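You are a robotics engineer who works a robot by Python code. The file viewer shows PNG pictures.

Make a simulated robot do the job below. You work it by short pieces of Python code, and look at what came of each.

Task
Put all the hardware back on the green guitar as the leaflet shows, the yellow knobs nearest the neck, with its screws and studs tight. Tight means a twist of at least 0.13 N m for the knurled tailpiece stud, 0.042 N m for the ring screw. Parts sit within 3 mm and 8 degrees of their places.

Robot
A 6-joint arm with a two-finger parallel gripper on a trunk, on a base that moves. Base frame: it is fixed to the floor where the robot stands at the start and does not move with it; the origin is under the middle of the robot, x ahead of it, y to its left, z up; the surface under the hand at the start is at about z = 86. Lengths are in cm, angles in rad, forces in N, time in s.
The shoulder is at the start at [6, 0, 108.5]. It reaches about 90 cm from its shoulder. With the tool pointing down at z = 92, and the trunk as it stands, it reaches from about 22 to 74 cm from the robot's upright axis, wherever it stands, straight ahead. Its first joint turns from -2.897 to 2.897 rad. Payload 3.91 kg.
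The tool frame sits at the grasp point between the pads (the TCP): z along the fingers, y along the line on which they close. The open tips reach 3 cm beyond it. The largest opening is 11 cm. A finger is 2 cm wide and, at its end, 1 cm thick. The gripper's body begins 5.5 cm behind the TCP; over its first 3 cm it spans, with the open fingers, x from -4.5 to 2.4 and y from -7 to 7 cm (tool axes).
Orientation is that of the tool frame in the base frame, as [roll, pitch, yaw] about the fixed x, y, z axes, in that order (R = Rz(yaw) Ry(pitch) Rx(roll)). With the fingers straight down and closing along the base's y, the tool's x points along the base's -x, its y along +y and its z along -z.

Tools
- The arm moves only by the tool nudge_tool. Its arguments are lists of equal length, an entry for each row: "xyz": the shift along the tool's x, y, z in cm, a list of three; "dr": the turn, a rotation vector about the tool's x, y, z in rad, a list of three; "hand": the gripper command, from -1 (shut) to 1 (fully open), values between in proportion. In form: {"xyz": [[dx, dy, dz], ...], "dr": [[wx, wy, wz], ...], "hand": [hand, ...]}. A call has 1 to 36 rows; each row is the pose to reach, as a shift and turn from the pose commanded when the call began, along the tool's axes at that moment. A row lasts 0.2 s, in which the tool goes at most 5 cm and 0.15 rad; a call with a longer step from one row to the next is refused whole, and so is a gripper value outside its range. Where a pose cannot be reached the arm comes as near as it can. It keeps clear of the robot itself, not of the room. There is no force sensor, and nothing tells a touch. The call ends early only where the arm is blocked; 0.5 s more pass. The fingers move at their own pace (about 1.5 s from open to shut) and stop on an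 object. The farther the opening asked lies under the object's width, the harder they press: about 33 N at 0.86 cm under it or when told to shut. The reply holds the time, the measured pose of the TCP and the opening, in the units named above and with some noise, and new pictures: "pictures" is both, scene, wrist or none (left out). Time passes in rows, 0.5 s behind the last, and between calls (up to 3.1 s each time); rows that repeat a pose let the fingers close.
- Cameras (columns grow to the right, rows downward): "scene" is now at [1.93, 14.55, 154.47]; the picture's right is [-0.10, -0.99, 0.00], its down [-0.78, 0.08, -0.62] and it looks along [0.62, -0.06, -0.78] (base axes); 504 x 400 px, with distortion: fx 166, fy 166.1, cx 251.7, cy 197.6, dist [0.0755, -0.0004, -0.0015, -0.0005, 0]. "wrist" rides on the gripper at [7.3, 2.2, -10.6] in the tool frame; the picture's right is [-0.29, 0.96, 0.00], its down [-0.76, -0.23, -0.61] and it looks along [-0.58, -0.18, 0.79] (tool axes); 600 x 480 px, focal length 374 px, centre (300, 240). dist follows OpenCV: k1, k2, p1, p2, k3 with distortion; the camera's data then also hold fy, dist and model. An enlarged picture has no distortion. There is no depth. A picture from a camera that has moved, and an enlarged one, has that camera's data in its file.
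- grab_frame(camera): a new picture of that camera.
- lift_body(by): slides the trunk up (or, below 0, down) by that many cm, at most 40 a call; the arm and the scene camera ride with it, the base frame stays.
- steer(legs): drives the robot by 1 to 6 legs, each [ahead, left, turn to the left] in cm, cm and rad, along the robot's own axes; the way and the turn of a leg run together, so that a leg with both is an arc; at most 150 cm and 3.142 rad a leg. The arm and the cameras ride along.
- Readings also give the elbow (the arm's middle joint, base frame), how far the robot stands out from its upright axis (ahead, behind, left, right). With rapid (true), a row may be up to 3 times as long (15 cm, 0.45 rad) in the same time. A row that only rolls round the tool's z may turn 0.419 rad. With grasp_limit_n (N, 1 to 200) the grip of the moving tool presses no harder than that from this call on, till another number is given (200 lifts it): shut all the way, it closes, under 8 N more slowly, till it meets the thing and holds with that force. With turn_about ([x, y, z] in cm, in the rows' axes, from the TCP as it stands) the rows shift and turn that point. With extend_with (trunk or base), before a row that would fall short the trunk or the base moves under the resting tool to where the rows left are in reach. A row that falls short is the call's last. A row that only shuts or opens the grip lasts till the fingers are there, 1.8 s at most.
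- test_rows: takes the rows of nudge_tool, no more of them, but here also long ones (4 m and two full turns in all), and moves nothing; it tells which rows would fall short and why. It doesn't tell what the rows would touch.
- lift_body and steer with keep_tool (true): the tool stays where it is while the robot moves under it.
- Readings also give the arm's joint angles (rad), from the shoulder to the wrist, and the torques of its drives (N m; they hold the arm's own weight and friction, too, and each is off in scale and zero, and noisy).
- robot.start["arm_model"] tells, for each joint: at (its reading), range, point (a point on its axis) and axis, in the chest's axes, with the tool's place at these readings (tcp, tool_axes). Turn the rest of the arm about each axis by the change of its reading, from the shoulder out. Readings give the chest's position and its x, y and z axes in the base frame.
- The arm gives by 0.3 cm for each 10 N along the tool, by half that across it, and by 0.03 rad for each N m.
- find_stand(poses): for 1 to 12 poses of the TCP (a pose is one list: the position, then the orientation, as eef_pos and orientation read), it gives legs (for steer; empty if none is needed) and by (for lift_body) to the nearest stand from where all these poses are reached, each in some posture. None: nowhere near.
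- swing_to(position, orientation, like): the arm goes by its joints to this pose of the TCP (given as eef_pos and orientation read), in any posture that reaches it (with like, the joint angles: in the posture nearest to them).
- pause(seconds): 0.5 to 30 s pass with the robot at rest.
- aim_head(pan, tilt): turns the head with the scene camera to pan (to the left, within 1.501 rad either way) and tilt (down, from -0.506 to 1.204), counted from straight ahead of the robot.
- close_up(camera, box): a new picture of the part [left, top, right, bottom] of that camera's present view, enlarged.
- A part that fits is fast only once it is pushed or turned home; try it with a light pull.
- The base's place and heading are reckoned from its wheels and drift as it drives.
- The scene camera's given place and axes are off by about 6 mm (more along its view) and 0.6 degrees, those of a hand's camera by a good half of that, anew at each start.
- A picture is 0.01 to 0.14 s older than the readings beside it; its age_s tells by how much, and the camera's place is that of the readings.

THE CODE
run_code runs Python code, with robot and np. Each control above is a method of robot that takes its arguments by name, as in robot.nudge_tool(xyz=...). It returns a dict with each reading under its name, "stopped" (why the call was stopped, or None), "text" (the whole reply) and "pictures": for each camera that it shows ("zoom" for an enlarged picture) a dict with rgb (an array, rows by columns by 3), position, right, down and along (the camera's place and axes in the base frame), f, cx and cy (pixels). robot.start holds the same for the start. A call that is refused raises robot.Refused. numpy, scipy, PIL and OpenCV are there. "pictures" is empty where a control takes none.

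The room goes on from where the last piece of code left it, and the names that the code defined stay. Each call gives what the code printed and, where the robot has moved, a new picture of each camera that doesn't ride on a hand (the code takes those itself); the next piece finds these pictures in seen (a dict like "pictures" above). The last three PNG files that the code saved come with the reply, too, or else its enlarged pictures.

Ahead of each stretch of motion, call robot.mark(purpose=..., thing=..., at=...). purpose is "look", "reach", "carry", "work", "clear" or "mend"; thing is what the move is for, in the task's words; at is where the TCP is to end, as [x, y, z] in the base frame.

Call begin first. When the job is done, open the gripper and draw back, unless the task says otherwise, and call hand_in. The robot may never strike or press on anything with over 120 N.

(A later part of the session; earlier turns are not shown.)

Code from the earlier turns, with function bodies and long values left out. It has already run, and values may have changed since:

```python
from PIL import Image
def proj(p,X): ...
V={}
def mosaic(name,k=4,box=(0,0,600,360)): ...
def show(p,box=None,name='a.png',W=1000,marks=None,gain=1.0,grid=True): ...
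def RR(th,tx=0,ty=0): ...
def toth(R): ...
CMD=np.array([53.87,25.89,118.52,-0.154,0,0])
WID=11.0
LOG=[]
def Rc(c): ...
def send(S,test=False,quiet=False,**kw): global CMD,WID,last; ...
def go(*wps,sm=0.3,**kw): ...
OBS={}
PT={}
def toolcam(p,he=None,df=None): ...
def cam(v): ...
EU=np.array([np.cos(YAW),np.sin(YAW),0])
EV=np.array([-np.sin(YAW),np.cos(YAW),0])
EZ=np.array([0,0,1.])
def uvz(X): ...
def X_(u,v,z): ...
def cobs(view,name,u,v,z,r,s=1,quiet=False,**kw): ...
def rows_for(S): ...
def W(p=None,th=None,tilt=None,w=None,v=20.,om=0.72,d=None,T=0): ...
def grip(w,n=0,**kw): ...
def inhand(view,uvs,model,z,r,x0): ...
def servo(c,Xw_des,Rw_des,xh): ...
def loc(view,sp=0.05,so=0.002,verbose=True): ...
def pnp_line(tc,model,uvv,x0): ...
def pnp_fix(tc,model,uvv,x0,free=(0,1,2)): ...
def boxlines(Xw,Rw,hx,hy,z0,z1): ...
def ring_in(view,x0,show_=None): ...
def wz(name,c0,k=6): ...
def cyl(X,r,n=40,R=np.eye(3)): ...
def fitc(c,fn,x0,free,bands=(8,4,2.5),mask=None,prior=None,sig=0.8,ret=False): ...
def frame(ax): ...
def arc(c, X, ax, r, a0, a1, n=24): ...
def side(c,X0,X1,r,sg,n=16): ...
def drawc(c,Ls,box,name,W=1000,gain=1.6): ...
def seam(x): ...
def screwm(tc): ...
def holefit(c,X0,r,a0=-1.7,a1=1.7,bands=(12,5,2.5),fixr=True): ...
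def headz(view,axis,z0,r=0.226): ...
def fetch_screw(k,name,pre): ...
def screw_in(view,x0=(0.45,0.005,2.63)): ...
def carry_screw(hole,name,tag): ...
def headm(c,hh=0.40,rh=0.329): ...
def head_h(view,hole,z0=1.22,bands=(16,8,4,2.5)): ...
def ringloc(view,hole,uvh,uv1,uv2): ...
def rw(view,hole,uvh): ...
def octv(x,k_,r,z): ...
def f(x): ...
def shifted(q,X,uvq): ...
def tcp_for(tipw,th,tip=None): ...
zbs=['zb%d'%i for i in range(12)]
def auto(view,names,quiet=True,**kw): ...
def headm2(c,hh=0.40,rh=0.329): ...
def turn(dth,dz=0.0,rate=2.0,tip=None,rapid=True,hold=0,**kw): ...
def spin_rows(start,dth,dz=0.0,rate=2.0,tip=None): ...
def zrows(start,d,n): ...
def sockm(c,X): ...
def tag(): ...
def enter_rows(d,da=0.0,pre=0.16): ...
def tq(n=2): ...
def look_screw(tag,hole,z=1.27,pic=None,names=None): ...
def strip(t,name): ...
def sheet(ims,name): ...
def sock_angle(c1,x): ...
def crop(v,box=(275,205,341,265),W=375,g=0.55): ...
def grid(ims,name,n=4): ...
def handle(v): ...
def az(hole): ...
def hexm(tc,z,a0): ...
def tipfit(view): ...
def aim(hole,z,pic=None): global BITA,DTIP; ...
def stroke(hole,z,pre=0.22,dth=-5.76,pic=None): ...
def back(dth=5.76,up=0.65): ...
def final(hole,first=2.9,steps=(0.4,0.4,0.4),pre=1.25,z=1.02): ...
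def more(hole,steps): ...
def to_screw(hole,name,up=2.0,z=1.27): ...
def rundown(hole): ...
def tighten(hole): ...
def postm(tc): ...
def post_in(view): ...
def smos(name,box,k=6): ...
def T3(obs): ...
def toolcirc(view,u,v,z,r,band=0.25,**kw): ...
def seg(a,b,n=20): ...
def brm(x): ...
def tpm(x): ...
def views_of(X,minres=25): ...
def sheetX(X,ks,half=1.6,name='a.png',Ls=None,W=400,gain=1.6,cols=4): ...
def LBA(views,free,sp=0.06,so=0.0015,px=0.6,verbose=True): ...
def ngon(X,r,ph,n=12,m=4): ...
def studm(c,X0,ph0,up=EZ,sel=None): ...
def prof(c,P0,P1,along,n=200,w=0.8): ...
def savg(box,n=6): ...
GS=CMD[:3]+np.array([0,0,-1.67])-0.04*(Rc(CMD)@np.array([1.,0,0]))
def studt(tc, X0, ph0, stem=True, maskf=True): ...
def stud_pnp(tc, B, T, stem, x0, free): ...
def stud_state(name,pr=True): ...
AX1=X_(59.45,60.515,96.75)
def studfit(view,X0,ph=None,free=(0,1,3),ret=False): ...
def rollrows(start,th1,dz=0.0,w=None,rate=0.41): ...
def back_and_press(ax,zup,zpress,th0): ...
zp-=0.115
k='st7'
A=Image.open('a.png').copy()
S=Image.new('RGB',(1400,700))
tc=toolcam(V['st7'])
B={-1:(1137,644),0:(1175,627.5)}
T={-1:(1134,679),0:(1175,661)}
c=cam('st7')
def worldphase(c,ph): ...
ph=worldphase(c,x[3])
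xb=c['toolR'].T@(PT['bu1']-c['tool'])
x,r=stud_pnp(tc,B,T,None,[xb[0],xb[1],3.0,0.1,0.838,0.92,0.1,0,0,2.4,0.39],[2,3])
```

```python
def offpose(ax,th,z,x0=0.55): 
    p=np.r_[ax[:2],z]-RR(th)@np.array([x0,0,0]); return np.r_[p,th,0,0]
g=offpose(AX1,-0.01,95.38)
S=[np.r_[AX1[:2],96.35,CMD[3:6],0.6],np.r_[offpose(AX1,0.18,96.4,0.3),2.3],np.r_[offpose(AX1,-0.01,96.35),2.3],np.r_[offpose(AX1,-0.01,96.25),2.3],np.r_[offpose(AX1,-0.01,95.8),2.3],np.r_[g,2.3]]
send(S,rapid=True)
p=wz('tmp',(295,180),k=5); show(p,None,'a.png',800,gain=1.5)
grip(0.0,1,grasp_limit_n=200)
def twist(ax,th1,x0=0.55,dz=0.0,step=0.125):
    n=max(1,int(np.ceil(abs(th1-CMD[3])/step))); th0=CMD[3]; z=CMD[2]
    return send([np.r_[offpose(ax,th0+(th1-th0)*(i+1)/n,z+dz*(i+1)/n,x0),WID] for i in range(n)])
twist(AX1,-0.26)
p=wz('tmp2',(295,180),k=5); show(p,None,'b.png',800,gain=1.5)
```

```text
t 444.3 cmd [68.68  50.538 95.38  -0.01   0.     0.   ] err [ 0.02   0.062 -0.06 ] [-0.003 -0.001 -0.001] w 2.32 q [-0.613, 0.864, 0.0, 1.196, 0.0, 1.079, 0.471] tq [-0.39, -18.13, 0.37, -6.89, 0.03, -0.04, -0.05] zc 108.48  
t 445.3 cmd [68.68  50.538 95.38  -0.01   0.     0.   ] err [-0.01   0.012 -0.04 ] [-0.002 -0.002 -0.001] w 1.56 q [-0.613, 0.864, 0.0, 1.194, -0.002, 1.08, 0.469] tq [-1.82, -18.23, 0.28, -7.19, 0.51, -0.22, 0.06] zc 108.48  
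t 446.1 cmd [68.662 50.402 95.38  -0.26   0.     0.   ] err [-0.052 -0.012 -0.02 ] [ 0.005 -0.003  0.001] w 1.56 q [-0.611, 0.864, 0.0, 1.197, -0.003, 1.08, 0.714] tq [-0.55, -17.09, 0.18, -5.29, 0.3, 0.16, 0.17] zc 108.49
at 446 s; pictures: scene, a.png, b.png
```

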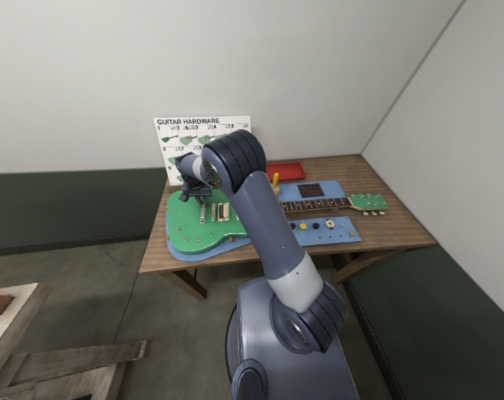

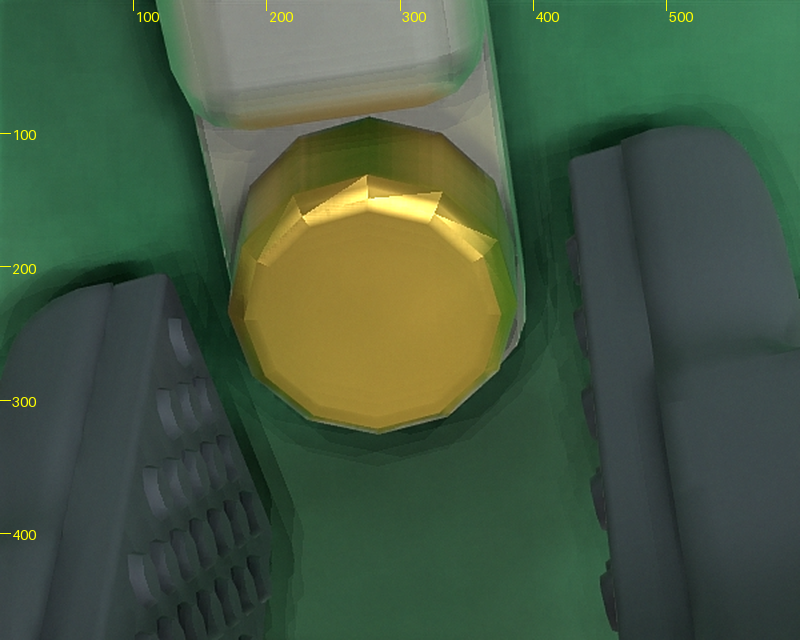

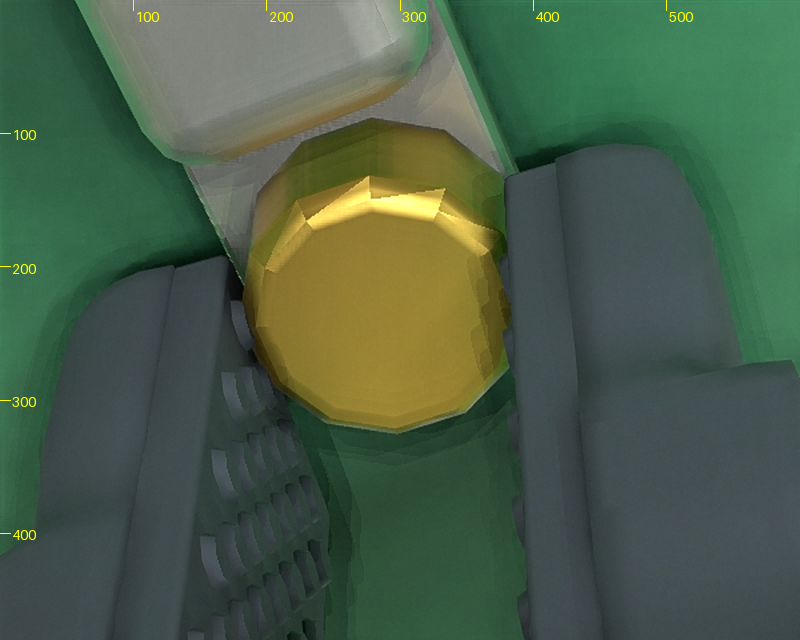

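```python
twist(AX1,-0.50)
p=wz('tmp3',(295,180),k=5); show(p,None,'b.png',800,gain=1.5)
```

```text
t 446.8 cmd [68.613 50.28  95.38  -0.5    0.     0.   ] err [-0.053 -0.01   0.07 ] [ 0.002 -0.003 -0.001] w 1.56 q [-0.609, 0.862, 0.0, 1.201, -0.003, 1.08, 0.955] tq [-1.74, -16.37, 0.31, -6.23, 0.35, 0.02, 0.22] zc 108.48
at 447 s; pictures: scene, b.png
```

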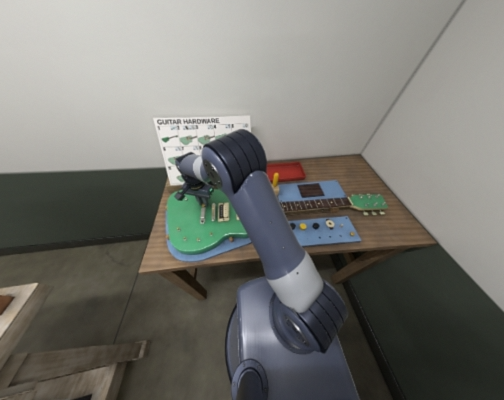

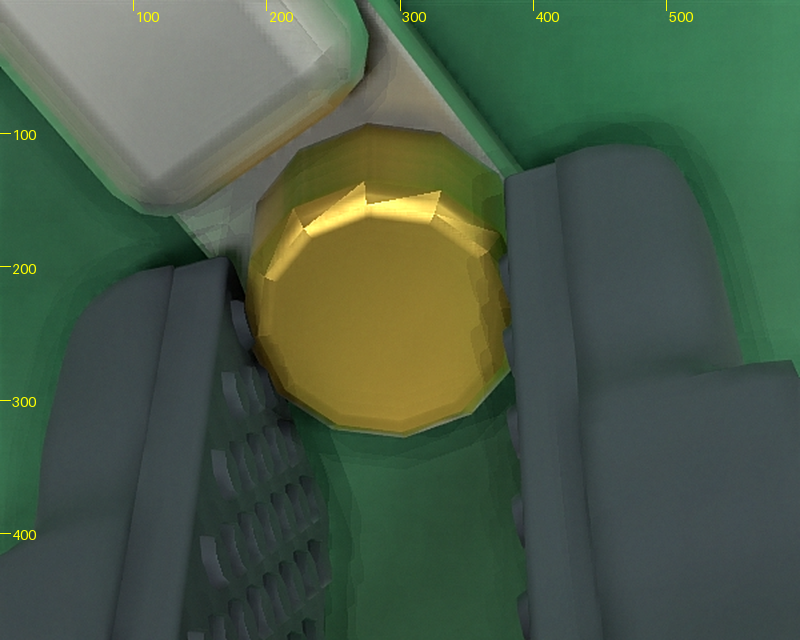

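```python
twist(AX1,-0.72)
p=wz('tmp3',(295,180),k=5); show(p,None,'b.png',800,gain=1.5)
```

```text
t 447.4 cmd [68.544 50.181 95.38  -0.72   0.     0.   ] err [-0.094 -0.001  0.   ] [ 0.007 -0.001  0.002] w 1.56 q [-0.607, 0.857, 0.0, 1.208, 0.0, 1.075, 1.166] tq [0.18, -16.57, 0.32, -4.91, 0.14, 0.38, 0.17] zc 108.48
at 447 s; pictures: scene, b.png
```

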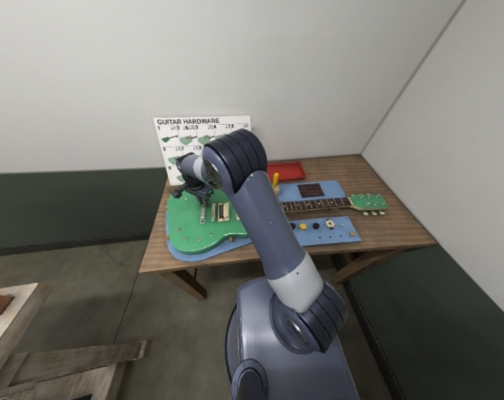

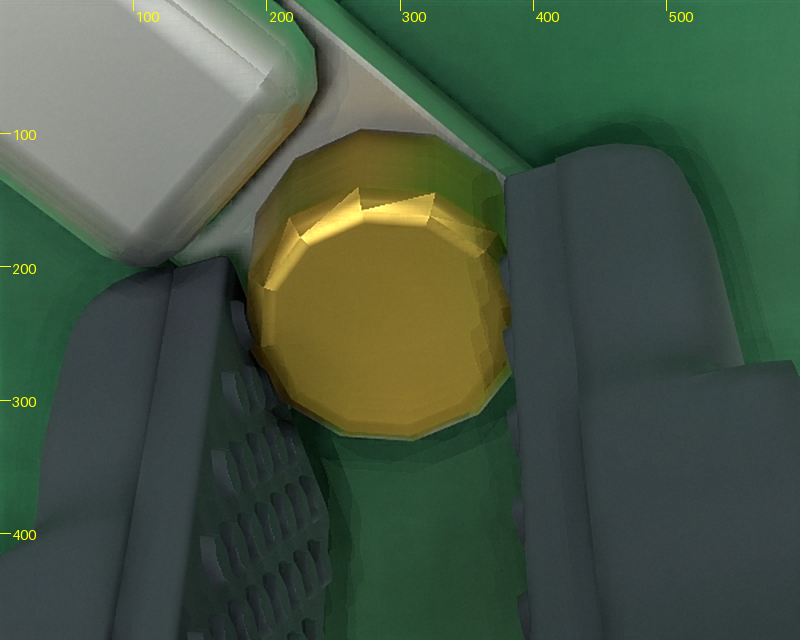

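```python
def headfit(view,z,x0=(0.55,0.0),ph0=None):
    tc=toolcam(V[view]); best=None
    for p_ in np.arange(0,np.pi/6,0.09):
        x0_=[x0[0],x0[1],z,p_,0.838,0.92,0.1,0,0,2.4,0.39]
        x,e=fitc(tc,studt(tc,x0_[:3],p_,stem=False),x0_,[0,1,3],bands=(8,4,2.5))
        if best is None or e<best[1]: best=(x,e)
    x,e=best; c=cam(view); return x,e,worldphase(c,x[3])
for k in ('tmp','tmp2','tmp3'):
    x,e,ph=headfit(k,2.42); print(k,V[k]['cmd'][3],x[:4],round(e,2),'world vertex phase',ph)
print([ (round(l[0][3],2),l[2]['joint torques'][6]) for l in LOG[-16:]])
```

```text
tmp -0.01 [ 0.617 -0.056  2.42   0.441] 0.65 world vertex phase 0.0685254172477111
tmp2 -0.26 [0.594 0.006 2.42  0.438] 0.59 world vertex phase 0.35519959048374306
tmp3 -0.72 [ 0.533 -0.007  2.42   0.106] 0.35 world vertex phase 0.22543656221243813
[(np.float64(2.99), 0.05), (np.float64(3.33), -0.02), (np.float64(-2.39), 0.04), (np.float64(3.33), 0.04), (np.float64(-2.39), 0.06), (np.float64(3.33), -0.05), (np.float64(-2.39), 0.08), (np.float64(3.33), 0.04), (np.float64(-2.39), 0.01), (np.float64(3.33), 0.05), (np.float64(0.37), 0.11), (np.float64(-0.01), -0.05), (np.float64(-0.01), 0.06), (np.float64(-0.26), 0.17), (np.float64(-0.5), 0.22), (np.float64(-0.72), 0.17)]
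at 447 s; pictures: none, as the robot has not moved
```

```python
S=[np.r_[offpose(AX1,-0.70,95.38),2.2],np.r_[offpose(AX1,-0.70,95.38),2.2],np.r_[offpose(AX1,-0.37,95.38),2.2],np.r_[offpose(AX1,-0.04,95.38),2.2]]
send(S,rapid=True)
p=wz('tmp',(295,180),k=5); show(p,None,'a.png',800,gain=1.5)
grip(0.0,1)
twist(AX1,-0.30)
p=wz('tmp2',(295,180),k=5)
twist(AX1,-0.55)
p=wz('tmp3',(295,180),k=5); show(p,None,'b.png',800,gain=1.5)
```

```text
t 448.8 cmd [68.68  50.522 95.38  -0.04   0.     0.   ] err [ 0.    -0.092 -0.2  ] [ 0.006 -0.005  0.003] w 2.15 q [-0.611, 0.869, 0.0, 1.19, -0.003, 1.086, 0.494] tq [-0.42, -17.97, 0.37, -6.83, 0.06, -0.03, 0.07] zc 108.48  
t 449.6 cmd [68.68  50.522 95.38  -0.04   0.     0.   ] err [-0.01  -0.082 -0.18 ] [-0.007 -0.006  0.004] w 1.57 q [-0.611, 0.867, 0.0, 1.19, -0.002, 1.086, 0.504] tq [-0.44, -18.32, 0.27, -6.53, 0.03, 0.02, -0.01] zc 108.48  
t 450.6 cmd [68.656 50.381 95.38  -0.3    0.     0.   ] err [ 0.024 -0.091 -0.01 ] [ 0.004 -0.004  0.004] w 1.55 q [-0.609, 0.867, 0.0, 1.194, 0.0, 1.086, 0.75] tq [-1.23, -17.87, 0.27, -7.2, 0.41, 0.1, 0.19] zc 108.48  
t 451.6 cmd [68.599 50.256 95.38  -0.55   0.     0.   ] err [-0.119 -0.016 -0.03 ] [ 0.005  0.001 -0.   ] w 1.54 q [-0.607, 0.86, 0.0, 1.206, 0.0, 1.075, 0.998] tq [0.06, -17.91, 0.4, -7.65, 0.15, -0.46, 0.19] zc 108.48
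at 452 s; pictures: scene, a.png, b.png
```

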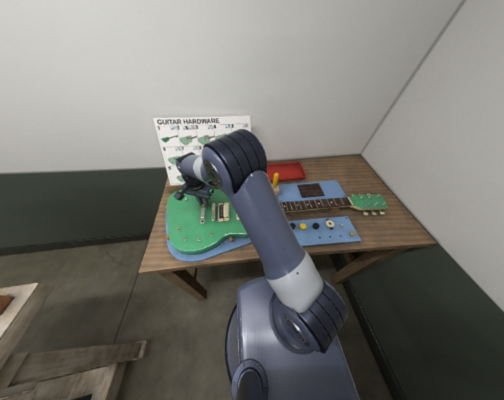

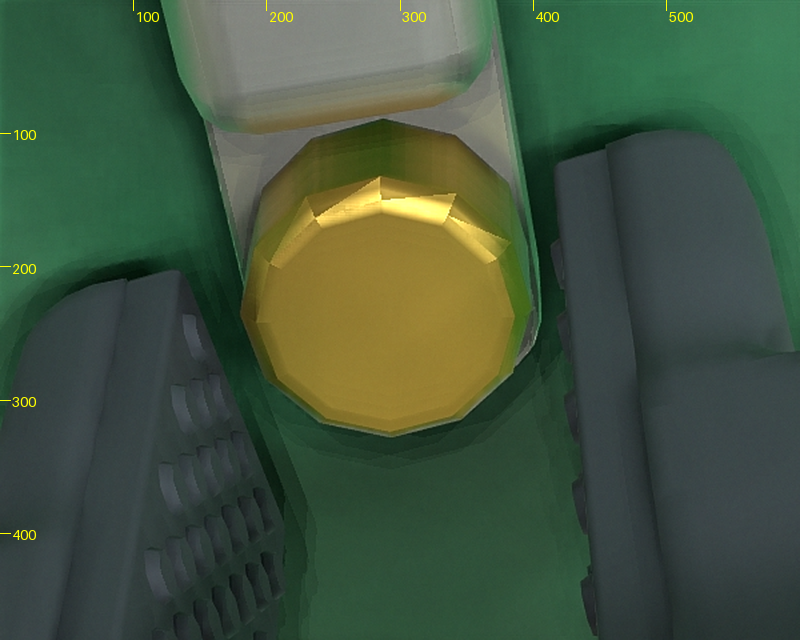

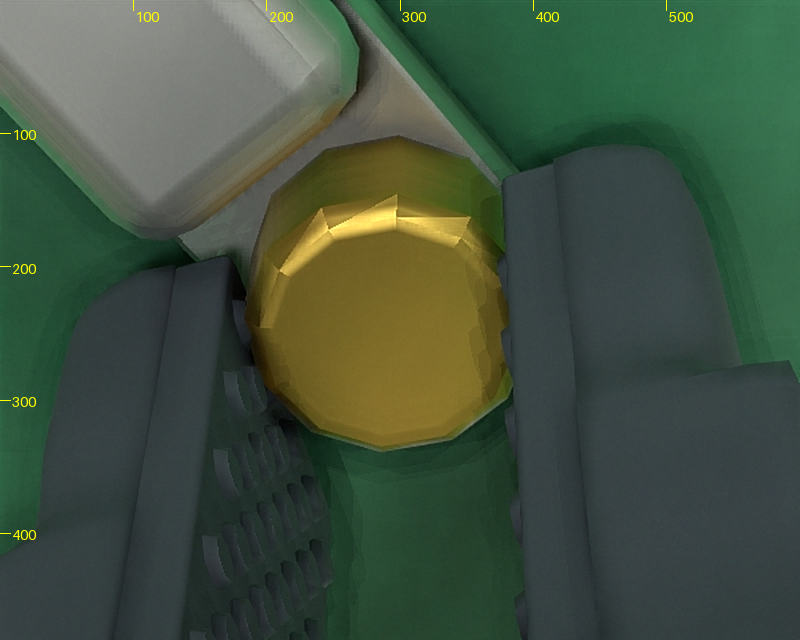

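```python
print(tq(3))
for k in ('tmp','tmp2','tmp3'): show(V[k],(150,60,420,340),'a.png',460,gain=1.5); globals()['im_'+k]=Image.open('a.png').copy()
S=Image.new('RGB',(1380,480))
for i,k in enumerate(('tmp','tmp2','tmp3')): S.paste(globals()['im_'+k],(460*i,0))
S.save('a.png')
```

```text
[0.12, 0.06, 0.06]
at 453 s; pictures: scene, a.png
```

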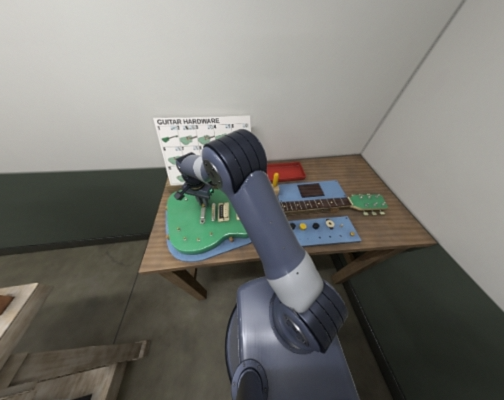

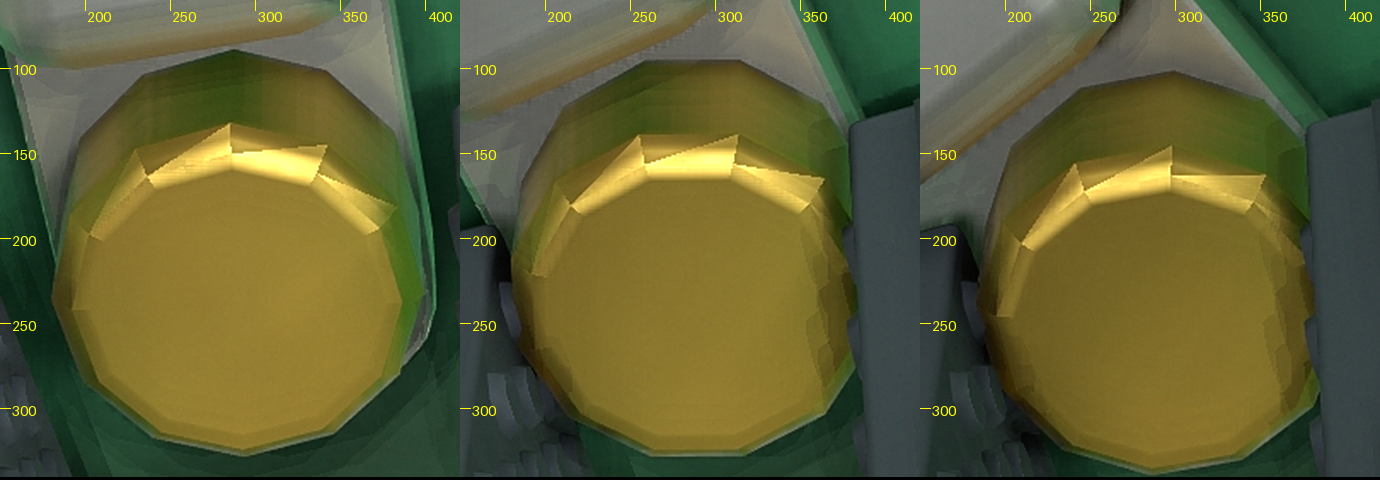

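```python
robot.mark(purpose='clear',thing='first tailpiece stud',at=list(np.r_[CMD[:2],98.0]))
send([np.r_[CMD,2.55]]*2)
GS2=GS+(PT['g2']-PT['g1']); GS2[2]=GS[2]
go(W(p=np.r_[CMD[:2],98.0],v=10))
mosaic('st8',4,(0,0,600,360)); print(auto('st8',zbs)); c=loc('st8')
show(V['st8'],None,'a.png',1400,gain=1.4)
robot.mark(purpose='reach',thing='second tailpiece stud',at=list(GS2))
go(W(p=X_(44,14,98.5),th=0.0,v=22),W(p=GS2+4.0*EZ,th=0.108,v=22),W(p=GS2+1.6*EZ,v=10))
mosaic('sg2',4,(0,0,600,360))
cobs('sg1','mh3',589,593,87.87,0.423,band=0.15)
c=cam('sg2'); u=proj(c,X_(40.58,2.05,87.87)); cobs('sg2','mh3',*u,87.87,0.423,band=0.3); u=proj(c,PT['mh2']); cobs('sg2','mh2',*u,87.87,0.423,band=0.3)
x,e=studfit('sg2',PT['g2'],free=(0,1,3)); print(uvz(x[:3]),x[3:],e,'in tool',c['toolR'].T@(x[:3]-c['tool'])); OBS[('sg2','g2')]=proj(c,x[:3])
show(V['sg2'],None,'b.png',1400,gain=1.4)
```

```text
t 453.9 cmd [68.599 50.256 95.38  -0.55   0.     0.   ] err [-0.019 -0.136  0.   ] [ 0.003 -0.001  0.002] w 2.52 q [-0.607, 0.862, 0.0, 1.203, 0.0, 1.077, 1.0] tq [-0.61, -18.37, 0.36, -6.57, 0.02, 0.01, 0.05] zc 108.48  
t 454.9 cmd [68.599 50.256 98.    -0.55   0.     0.   ] err [-0.009  0.084 -0.11 ] [ 0.003 -0.001  0.002] w 2.52 q [-0.607, 0.824, 0.0, 1.183, 0.0, 1.134, 1.0] tq [-1.11, -18.23, 0.36, -6.8, 0.05, 0.09, 0.07] zc 108.48  
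12
loc st8 12 dp [ 0.01  -0.008 -0.042] [ 0.378 -0.656  1.482] res [-0.1 -0.   0.   0.   0.1  0.1  0.   0.3  0.4  0.2  0.3  0.1 -0.1 -0.  -0.2 -0.3 -0.1 -0.2 -0.   0.1 -0.2 -0.2 -0.1 -0.1]
t 459.7 cmd [39.774 -8.617 93.61   0.108  0.     0.   ] err [-0.064  0.017  0.1  ] [-0.008 -0.002 -0.003] w 2.52 q [0.909, 0.611, 0.0, 1.744, 0.003, 0.785, -1.168] tq [-1.0, -12.85, 0.31, -4.81, 0.02, -0.03, 0.07] zc 108.45  
sg1 mh3 [40.535  2.125 87.87 ] 0.425 0.0015
sg2 mh3 [40.581  2.142 87.87 ] 0.423 0.0015
sg2 mh2 [40.582  6.643 87.87 ] 0.424 0.0015
[40.545 -2.355 89.407] [0.376 0.838 0.88  0.09 ] 0.27236049108147165 in tool [-0.038 -0.033  4.151]
at 460 s; pictures: scene, a.png, b.png
```

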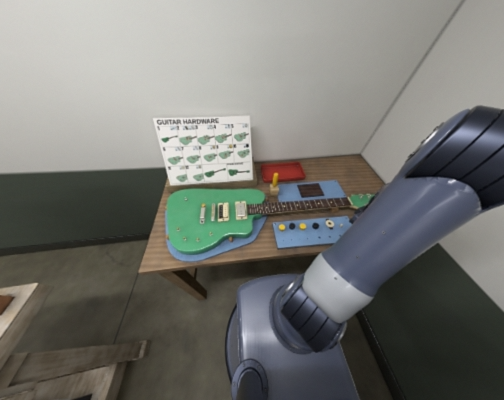

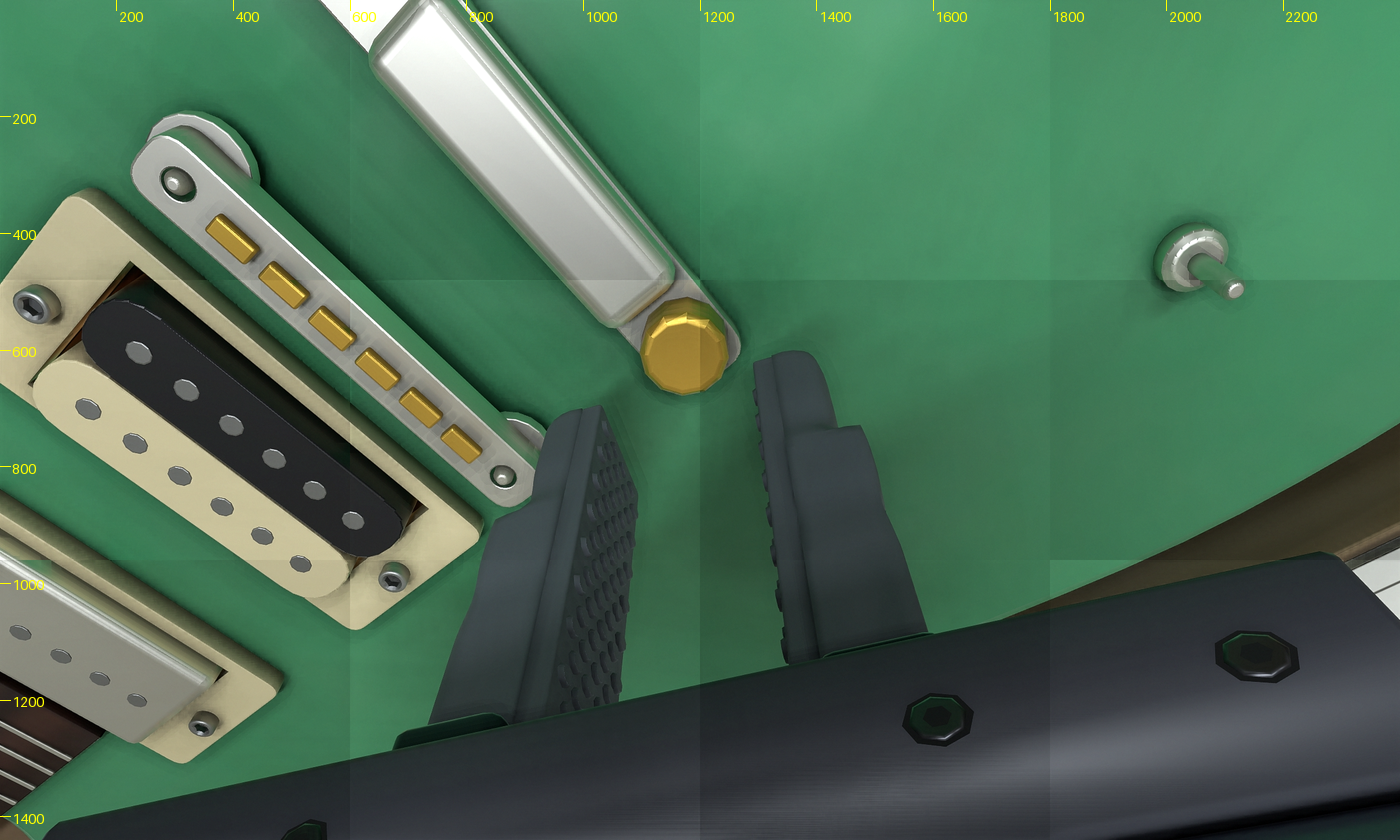

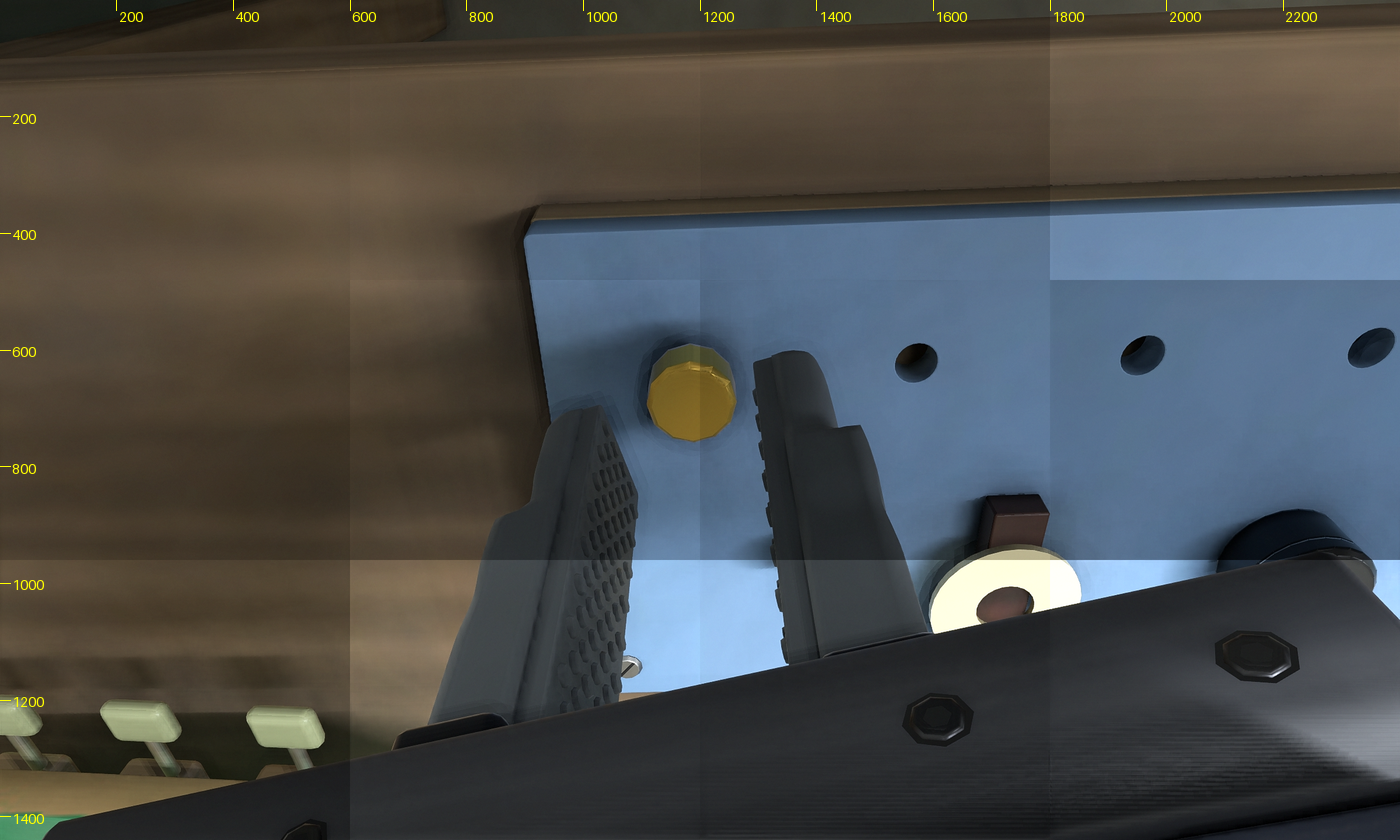

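```python
GS2=CMD[:3]+Rc(CMD)@np.array([-0.04,-0.04,1.6])
go(W(p=GS2,v=5))
grip(0.0,1,grasp_limit_n=25)
PS2=PT['bu2'].copy(); PS2[2]=97.3; PS2+=0.19*EU+0.12*EV
robot.mark(purpose='carry',thing='second tailpiece stud',at=list(PS2-1.4*EZ))
go(W(p=GS2+2.6*EZ,v=6))
p=mosaic('sg3',4,(150,0,450,360))
show(V['sg1'],(480,540,720,860),'a.png',600,gain=1.7); A=Image.open('a.png').copy()
show(V['sg3'],(480,540,720,860),'a.png',600,gain=1.7); B=Image.open('a.png').copy()
S=Image.new('RGB',(1200,800)); S.paste(A,(0,0)); S.paste(B,(600,0)); S.save('a.png')
```

```text
t 460.7 cmd [39.819 -8.653 92.01   0.108  0.     0.   ] err [-0.149 -0.047 -0.04 ] [ 0.004  0.002 -0.001] w 2.52 q [0.909, 0.653, 0.0, 1.744, 0.003, 0.745, -1.176] tq [-0.91, -13.78, 0.34, -4.7, 0.0, -0.04, 0.03] zc 108.45  
t 461.7 cmd [39.819 -8.653 92.01   0.108  0.     0.   ] err [-0.089 -0.037  0.03 ] [ 0.004  0.003 -0.001] w 1.56 q [0.909, 0.651, 0.0, 1.744, 0.003, 0.749, -1.176] tq [-0.66, -12.86, 0.35, -5.4, 0.01, -0.08, 0.03] zc 108.46  
t 462.9 cmd [39.819 -8.653 94.61   0.108  0.     0.   ] err [-0.009 -0.057  0.   ] [ 0.004  0.003 -0.001] w 1.56 q [0.908, 0.595, 0.0, 1.73, 0.003, 0.819, -1.175] tq [-0.31, -13.37, 0.33, -5.39, 0.0, 0.11, -0.02] zc 108.45
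at 463 s; pictures: scene, a.png
```

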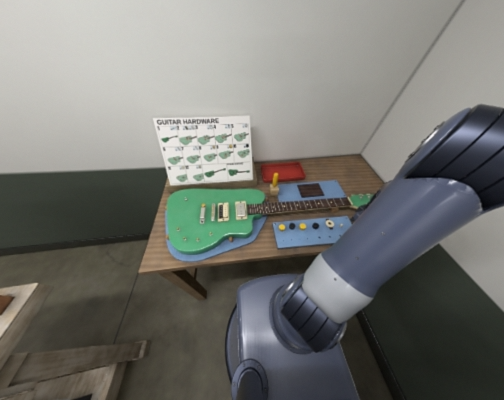

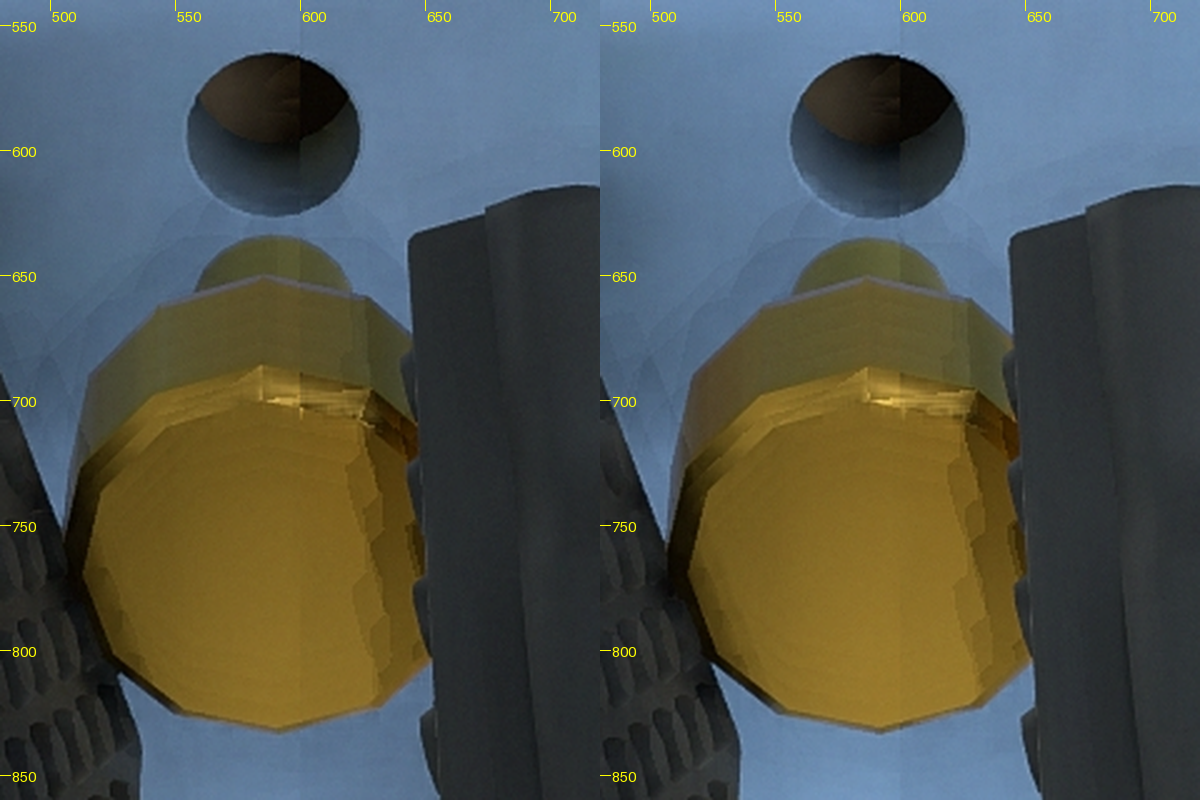

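```python
STIP=np.array([-0.025,0.005,4.85])
go(W(p=X_(42.5,4,99.0),th=0.55,v=20),W(p=PS2+2.2*EZ-2*EV,th=2.85,v=22),W(p=PS2+1.0*EZ,th=2.986,v=12),W(p=PS2,v=5))
mosaic('sj0',4,(0,0,600,360))
print(auto('sj0',zbs)); c=loc('sj0'); print(uvz(c['tool']),toth(c['toolR']),'tip',uvz(c['tool']+c['toolR']@STIP),uvz(PT['bu2']))
show(V['sj0'],None,'a.png',1400,gain=1.4)
Ls=[c['tool']+cyl(STIP,0.355)@c['toolR'].T]+[cyl(PT[n],r) for n in ('bu2',) for r in (0.555,0.413)]
drawc(c,Ls,(1090,560,1290,760),'b.png',W=900)
```

```text
t 468.5 cmd [60.067 51.791 97.3    2.986  0.     0.   ] err [-0.087 -0.011  0.07 ] [-0.002 -0.001  0.001] w 1.56 q [-0.719, 0.681, 0.0, 1.466, -0.002, 0.993, -2.419] tq [-0.31, -15.62, 0.39, -6.14, 0.02, -0.04, -0.01] zc 108.51  
5
loc sj0 5 dp [-0.142 -0.059 -0.032] [1.423 0.365 0.132] res [-0.9 -0.4 -0.5 -0.4  0.3  0.1  0.2  0.6  0.9  0.3]
[51.086 60.441 97.214] [ 2.981 -0.    -0.001] tip [51.065 60.435 92.364] [51.101 60.374 91.885]
at 469 s; pictures: scene, a.png, b.png
```

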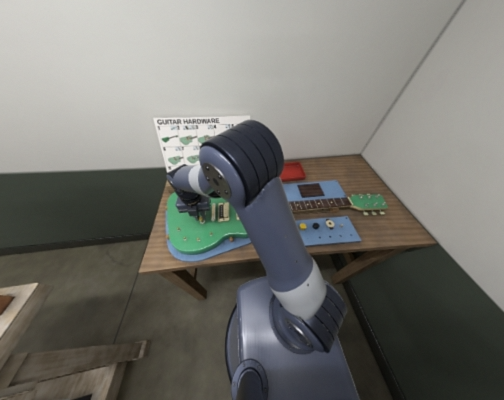

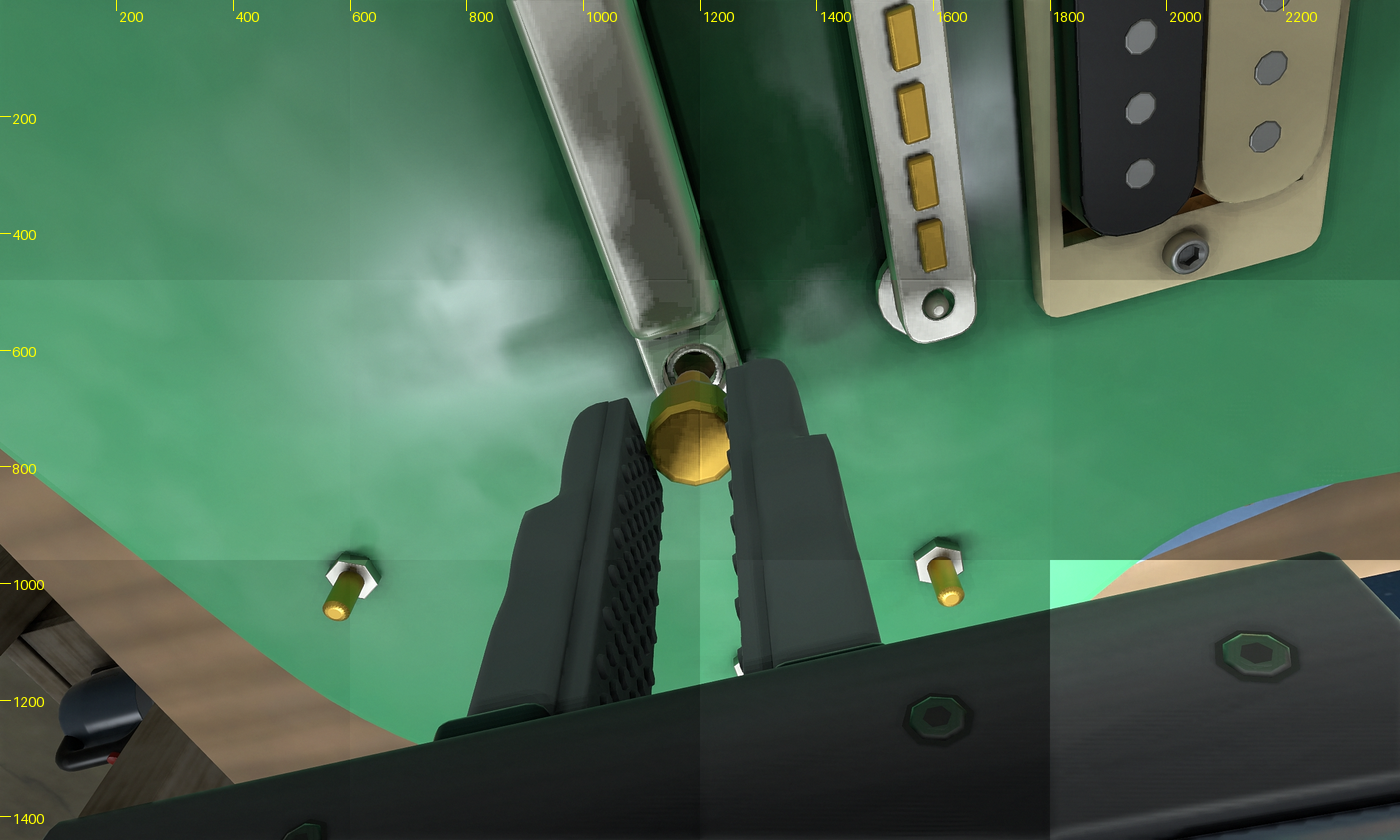

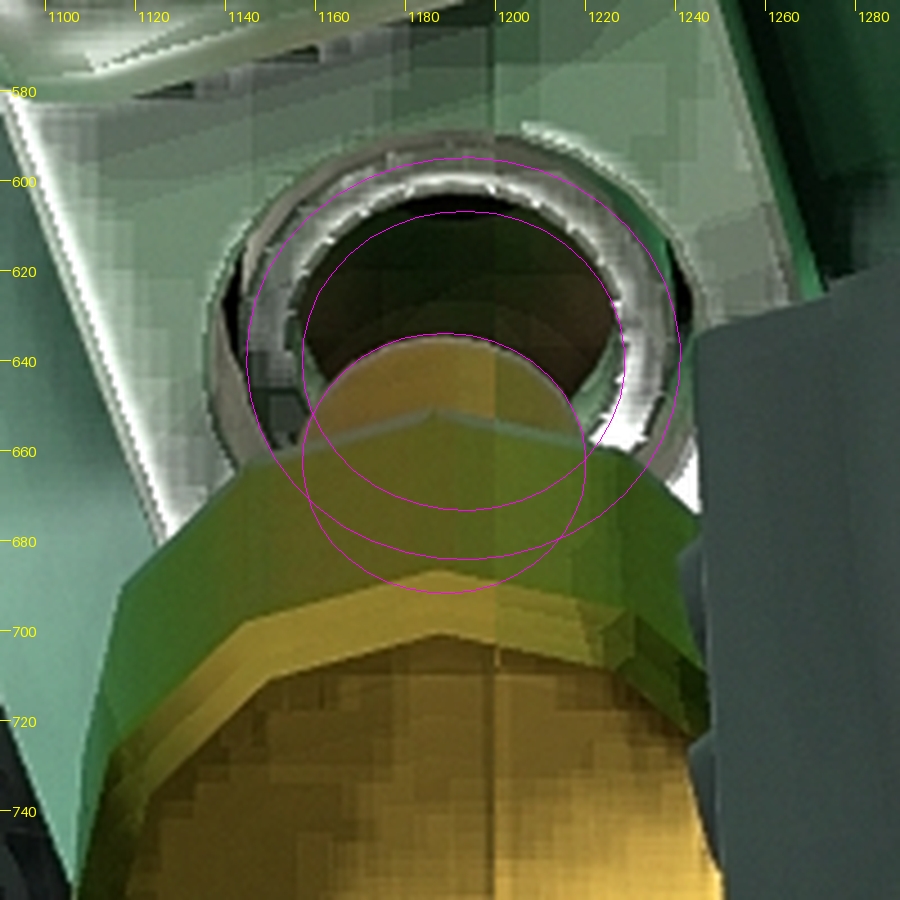

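```python
PS2=CMD[:3]+0.07*EU-0.04*EV
go(W(p=PS2-0.3*EZ,v=2),W(p=np.r_[PS2[:2],95.8],v=2))
mosaic('sj1',4,(0,0,600,360)); print(auto('sj1',zbs)); c=loc('sj1'); print(uvz(c['tool']),uvz(CMD[:3]))
show(V['sj1'],(1040,520,1360,860),'b.png',800,gain=1.5)
```

```text
t 469.9 cmd [60.13  51.74  95.8    2.986  0.     0.   ] err [-0.02  0.08  0.26] [-0.002 -0.001  0.001] w 1.56 q [-0.716, 0.705, 0.0, 1.471, -0.002, 0.965, -2.421] tq [-0.95, -12.28, 0.35, -5.28, -0.1, -0.43, 0.09] zc 108.53  
5
loc sj1 5 dp [-0.036  0.071 -0.015] [1.629 0.18  0.868] res [-0.4 -0.8 -0.3 -0.1  0.1 -0.3  0.1  0.7  0.5  0.6]
[51.149 60.363 95.952] [51.361 60.454 95.8  ]
at 470 s; pictures: scene, b.png
```

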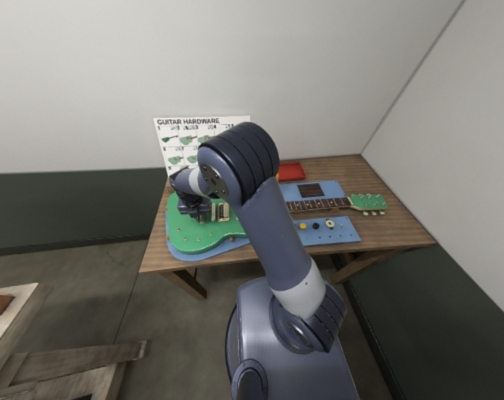

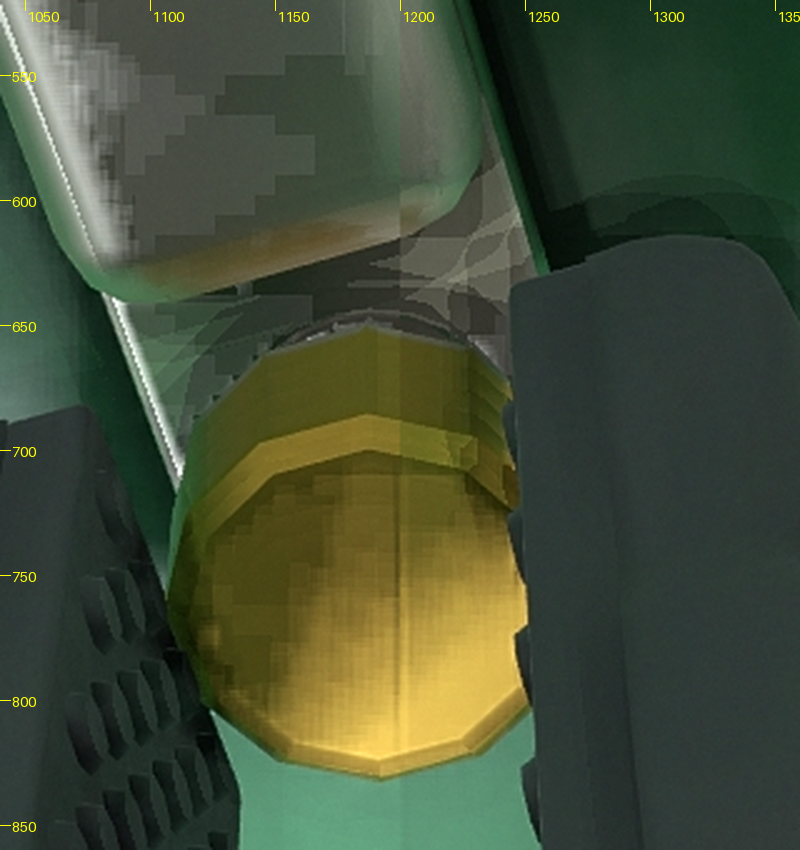

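```python
AX2=X_(51.27,60.47,96.75)
robot.mark(purpose='work',thing='second tailpiece stud',at=list(AX2-0.9*EZ))
S=[np.r_[CMD[:2],95.97,CMD[3:],2.1]]*2+[np.r_[AX2[:2],96.45,2.986,0,0,2.1],np.r_[AX2[:2],96.8,3.05,0,0,2.1],np.r_[AX2[:2],96.8,3.25,0,0,2.1],np.r_[AX2[:2],96.8,3.43,0,0,0.6],np.r_[AX2[:2],96.6,3.43,0,0,0.6],np.r_[AX2[:2],96.22,3.43,0,0,0.6]]
send(S,rapid=True)
zp=96.22
k='sk0'; mosaic(k,4,(150,0,600,360)); print(auto(k,zbs)); c=loc(k); print(uvz(c['tool']))
send(rollrows(CMD,-2.30,-0.115),rapid=True); zp-=0.115
mosaic('sk0e',4,(0,0,600,360))
send(back_and_press(AX2,zp+0.62,zp,3.43),rapid=True)
k='sk1'; mosaic(k,4,(150,0,600,360)); print(auto(k,zbs)); c=loc(k); print(uvz(c['tool']))
def side2(k1,b1,k2,b2,name='a.png',W=700,gain=1.7):
    show(V[k1],b1,name,W,gain=gain); A=Image.open(name).copy(); show(V[k2],b2,name,W,gain=gain); B=Image.open(name).copy()
    S=Image.new('RGB',(2*W,max(A.height,B.height))); S.paste(A,(0,0)); S.paste(B,(W,0)); S.save(name)
side2('sk0',(460,560,720,820),'sk1',(460,560,720,820))
show(V['sk0e'],None,'b.png',1400,gain=1.4)
```

```text
t 471.9 cmd [60.043 51.77  96.22   3.43   0.     0.   ] err [0.007 0.11  0.28 ] [ 0.001 -0.001 -0.   ] w 0.53 q [-0.716, 0.696, 0.0, 1.47, 0.0, 0.974, -2.869] tq [-0.31, -12.62, 0.36, -3.64, -0.04, 0.08, 0.02] zc 108.53  
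11
loc sk0 11 dp [0.023 0.058 0.024] [ 0.24  -0.975  1.181] res [ 0.2 -0.1 -0.1 -0.2  0.3 -0.2 -0.  -0.5 -0.1 -0.2  0.4 -0.2 -0.3  0.2 -0.1  0.3  0.1  0.1 -0.3  0.4 -0.2  0.4]
[51.188 60.391 96.42 ]
t 475.3 cmd [60.043 51.77  96.105 -2.3    0.     0.   ] err [-0.023  0.     0.275] [0.005 0.001 0.003] w 0.52 q [-0.716, 0.698, 0.0, 1.471, 0.003, 0.974, 2.854] tq [-0.36, -13.11, 0.28, -5.24, -0.19, -0.43, -0.03] zc 108.51  
t 478.9 cmd [60.043 51.77  96.105  3.43   0.     0.   ] err [ 0.057 -0.03   0.265] [ 0.006  0.002 -0.001] w 0.56 q [-0.716, 0.696, 0.0, 1.473, 0.002, 0.969, -2.876] tq [-1.98, -12.26, 0.18, -4.71, 0.3, -0.25, 0.06] zc 108.53  
10
loc sk1 10 dp [ 0.032 -0.03   0.054] [-0.344 -0.53   2.275] res [-0.  -0.2  0.3 -0.3 -0.  -0.5  0.  -0.2  0.2 -0.2 -0.2  0.2 -0.   0.3  0.1  0.1 -0.3  0.5 -0.1  0.4]
[51.145 60.364 96.3  ]
at 479 s; pictures: scene, a.png, b.png
```

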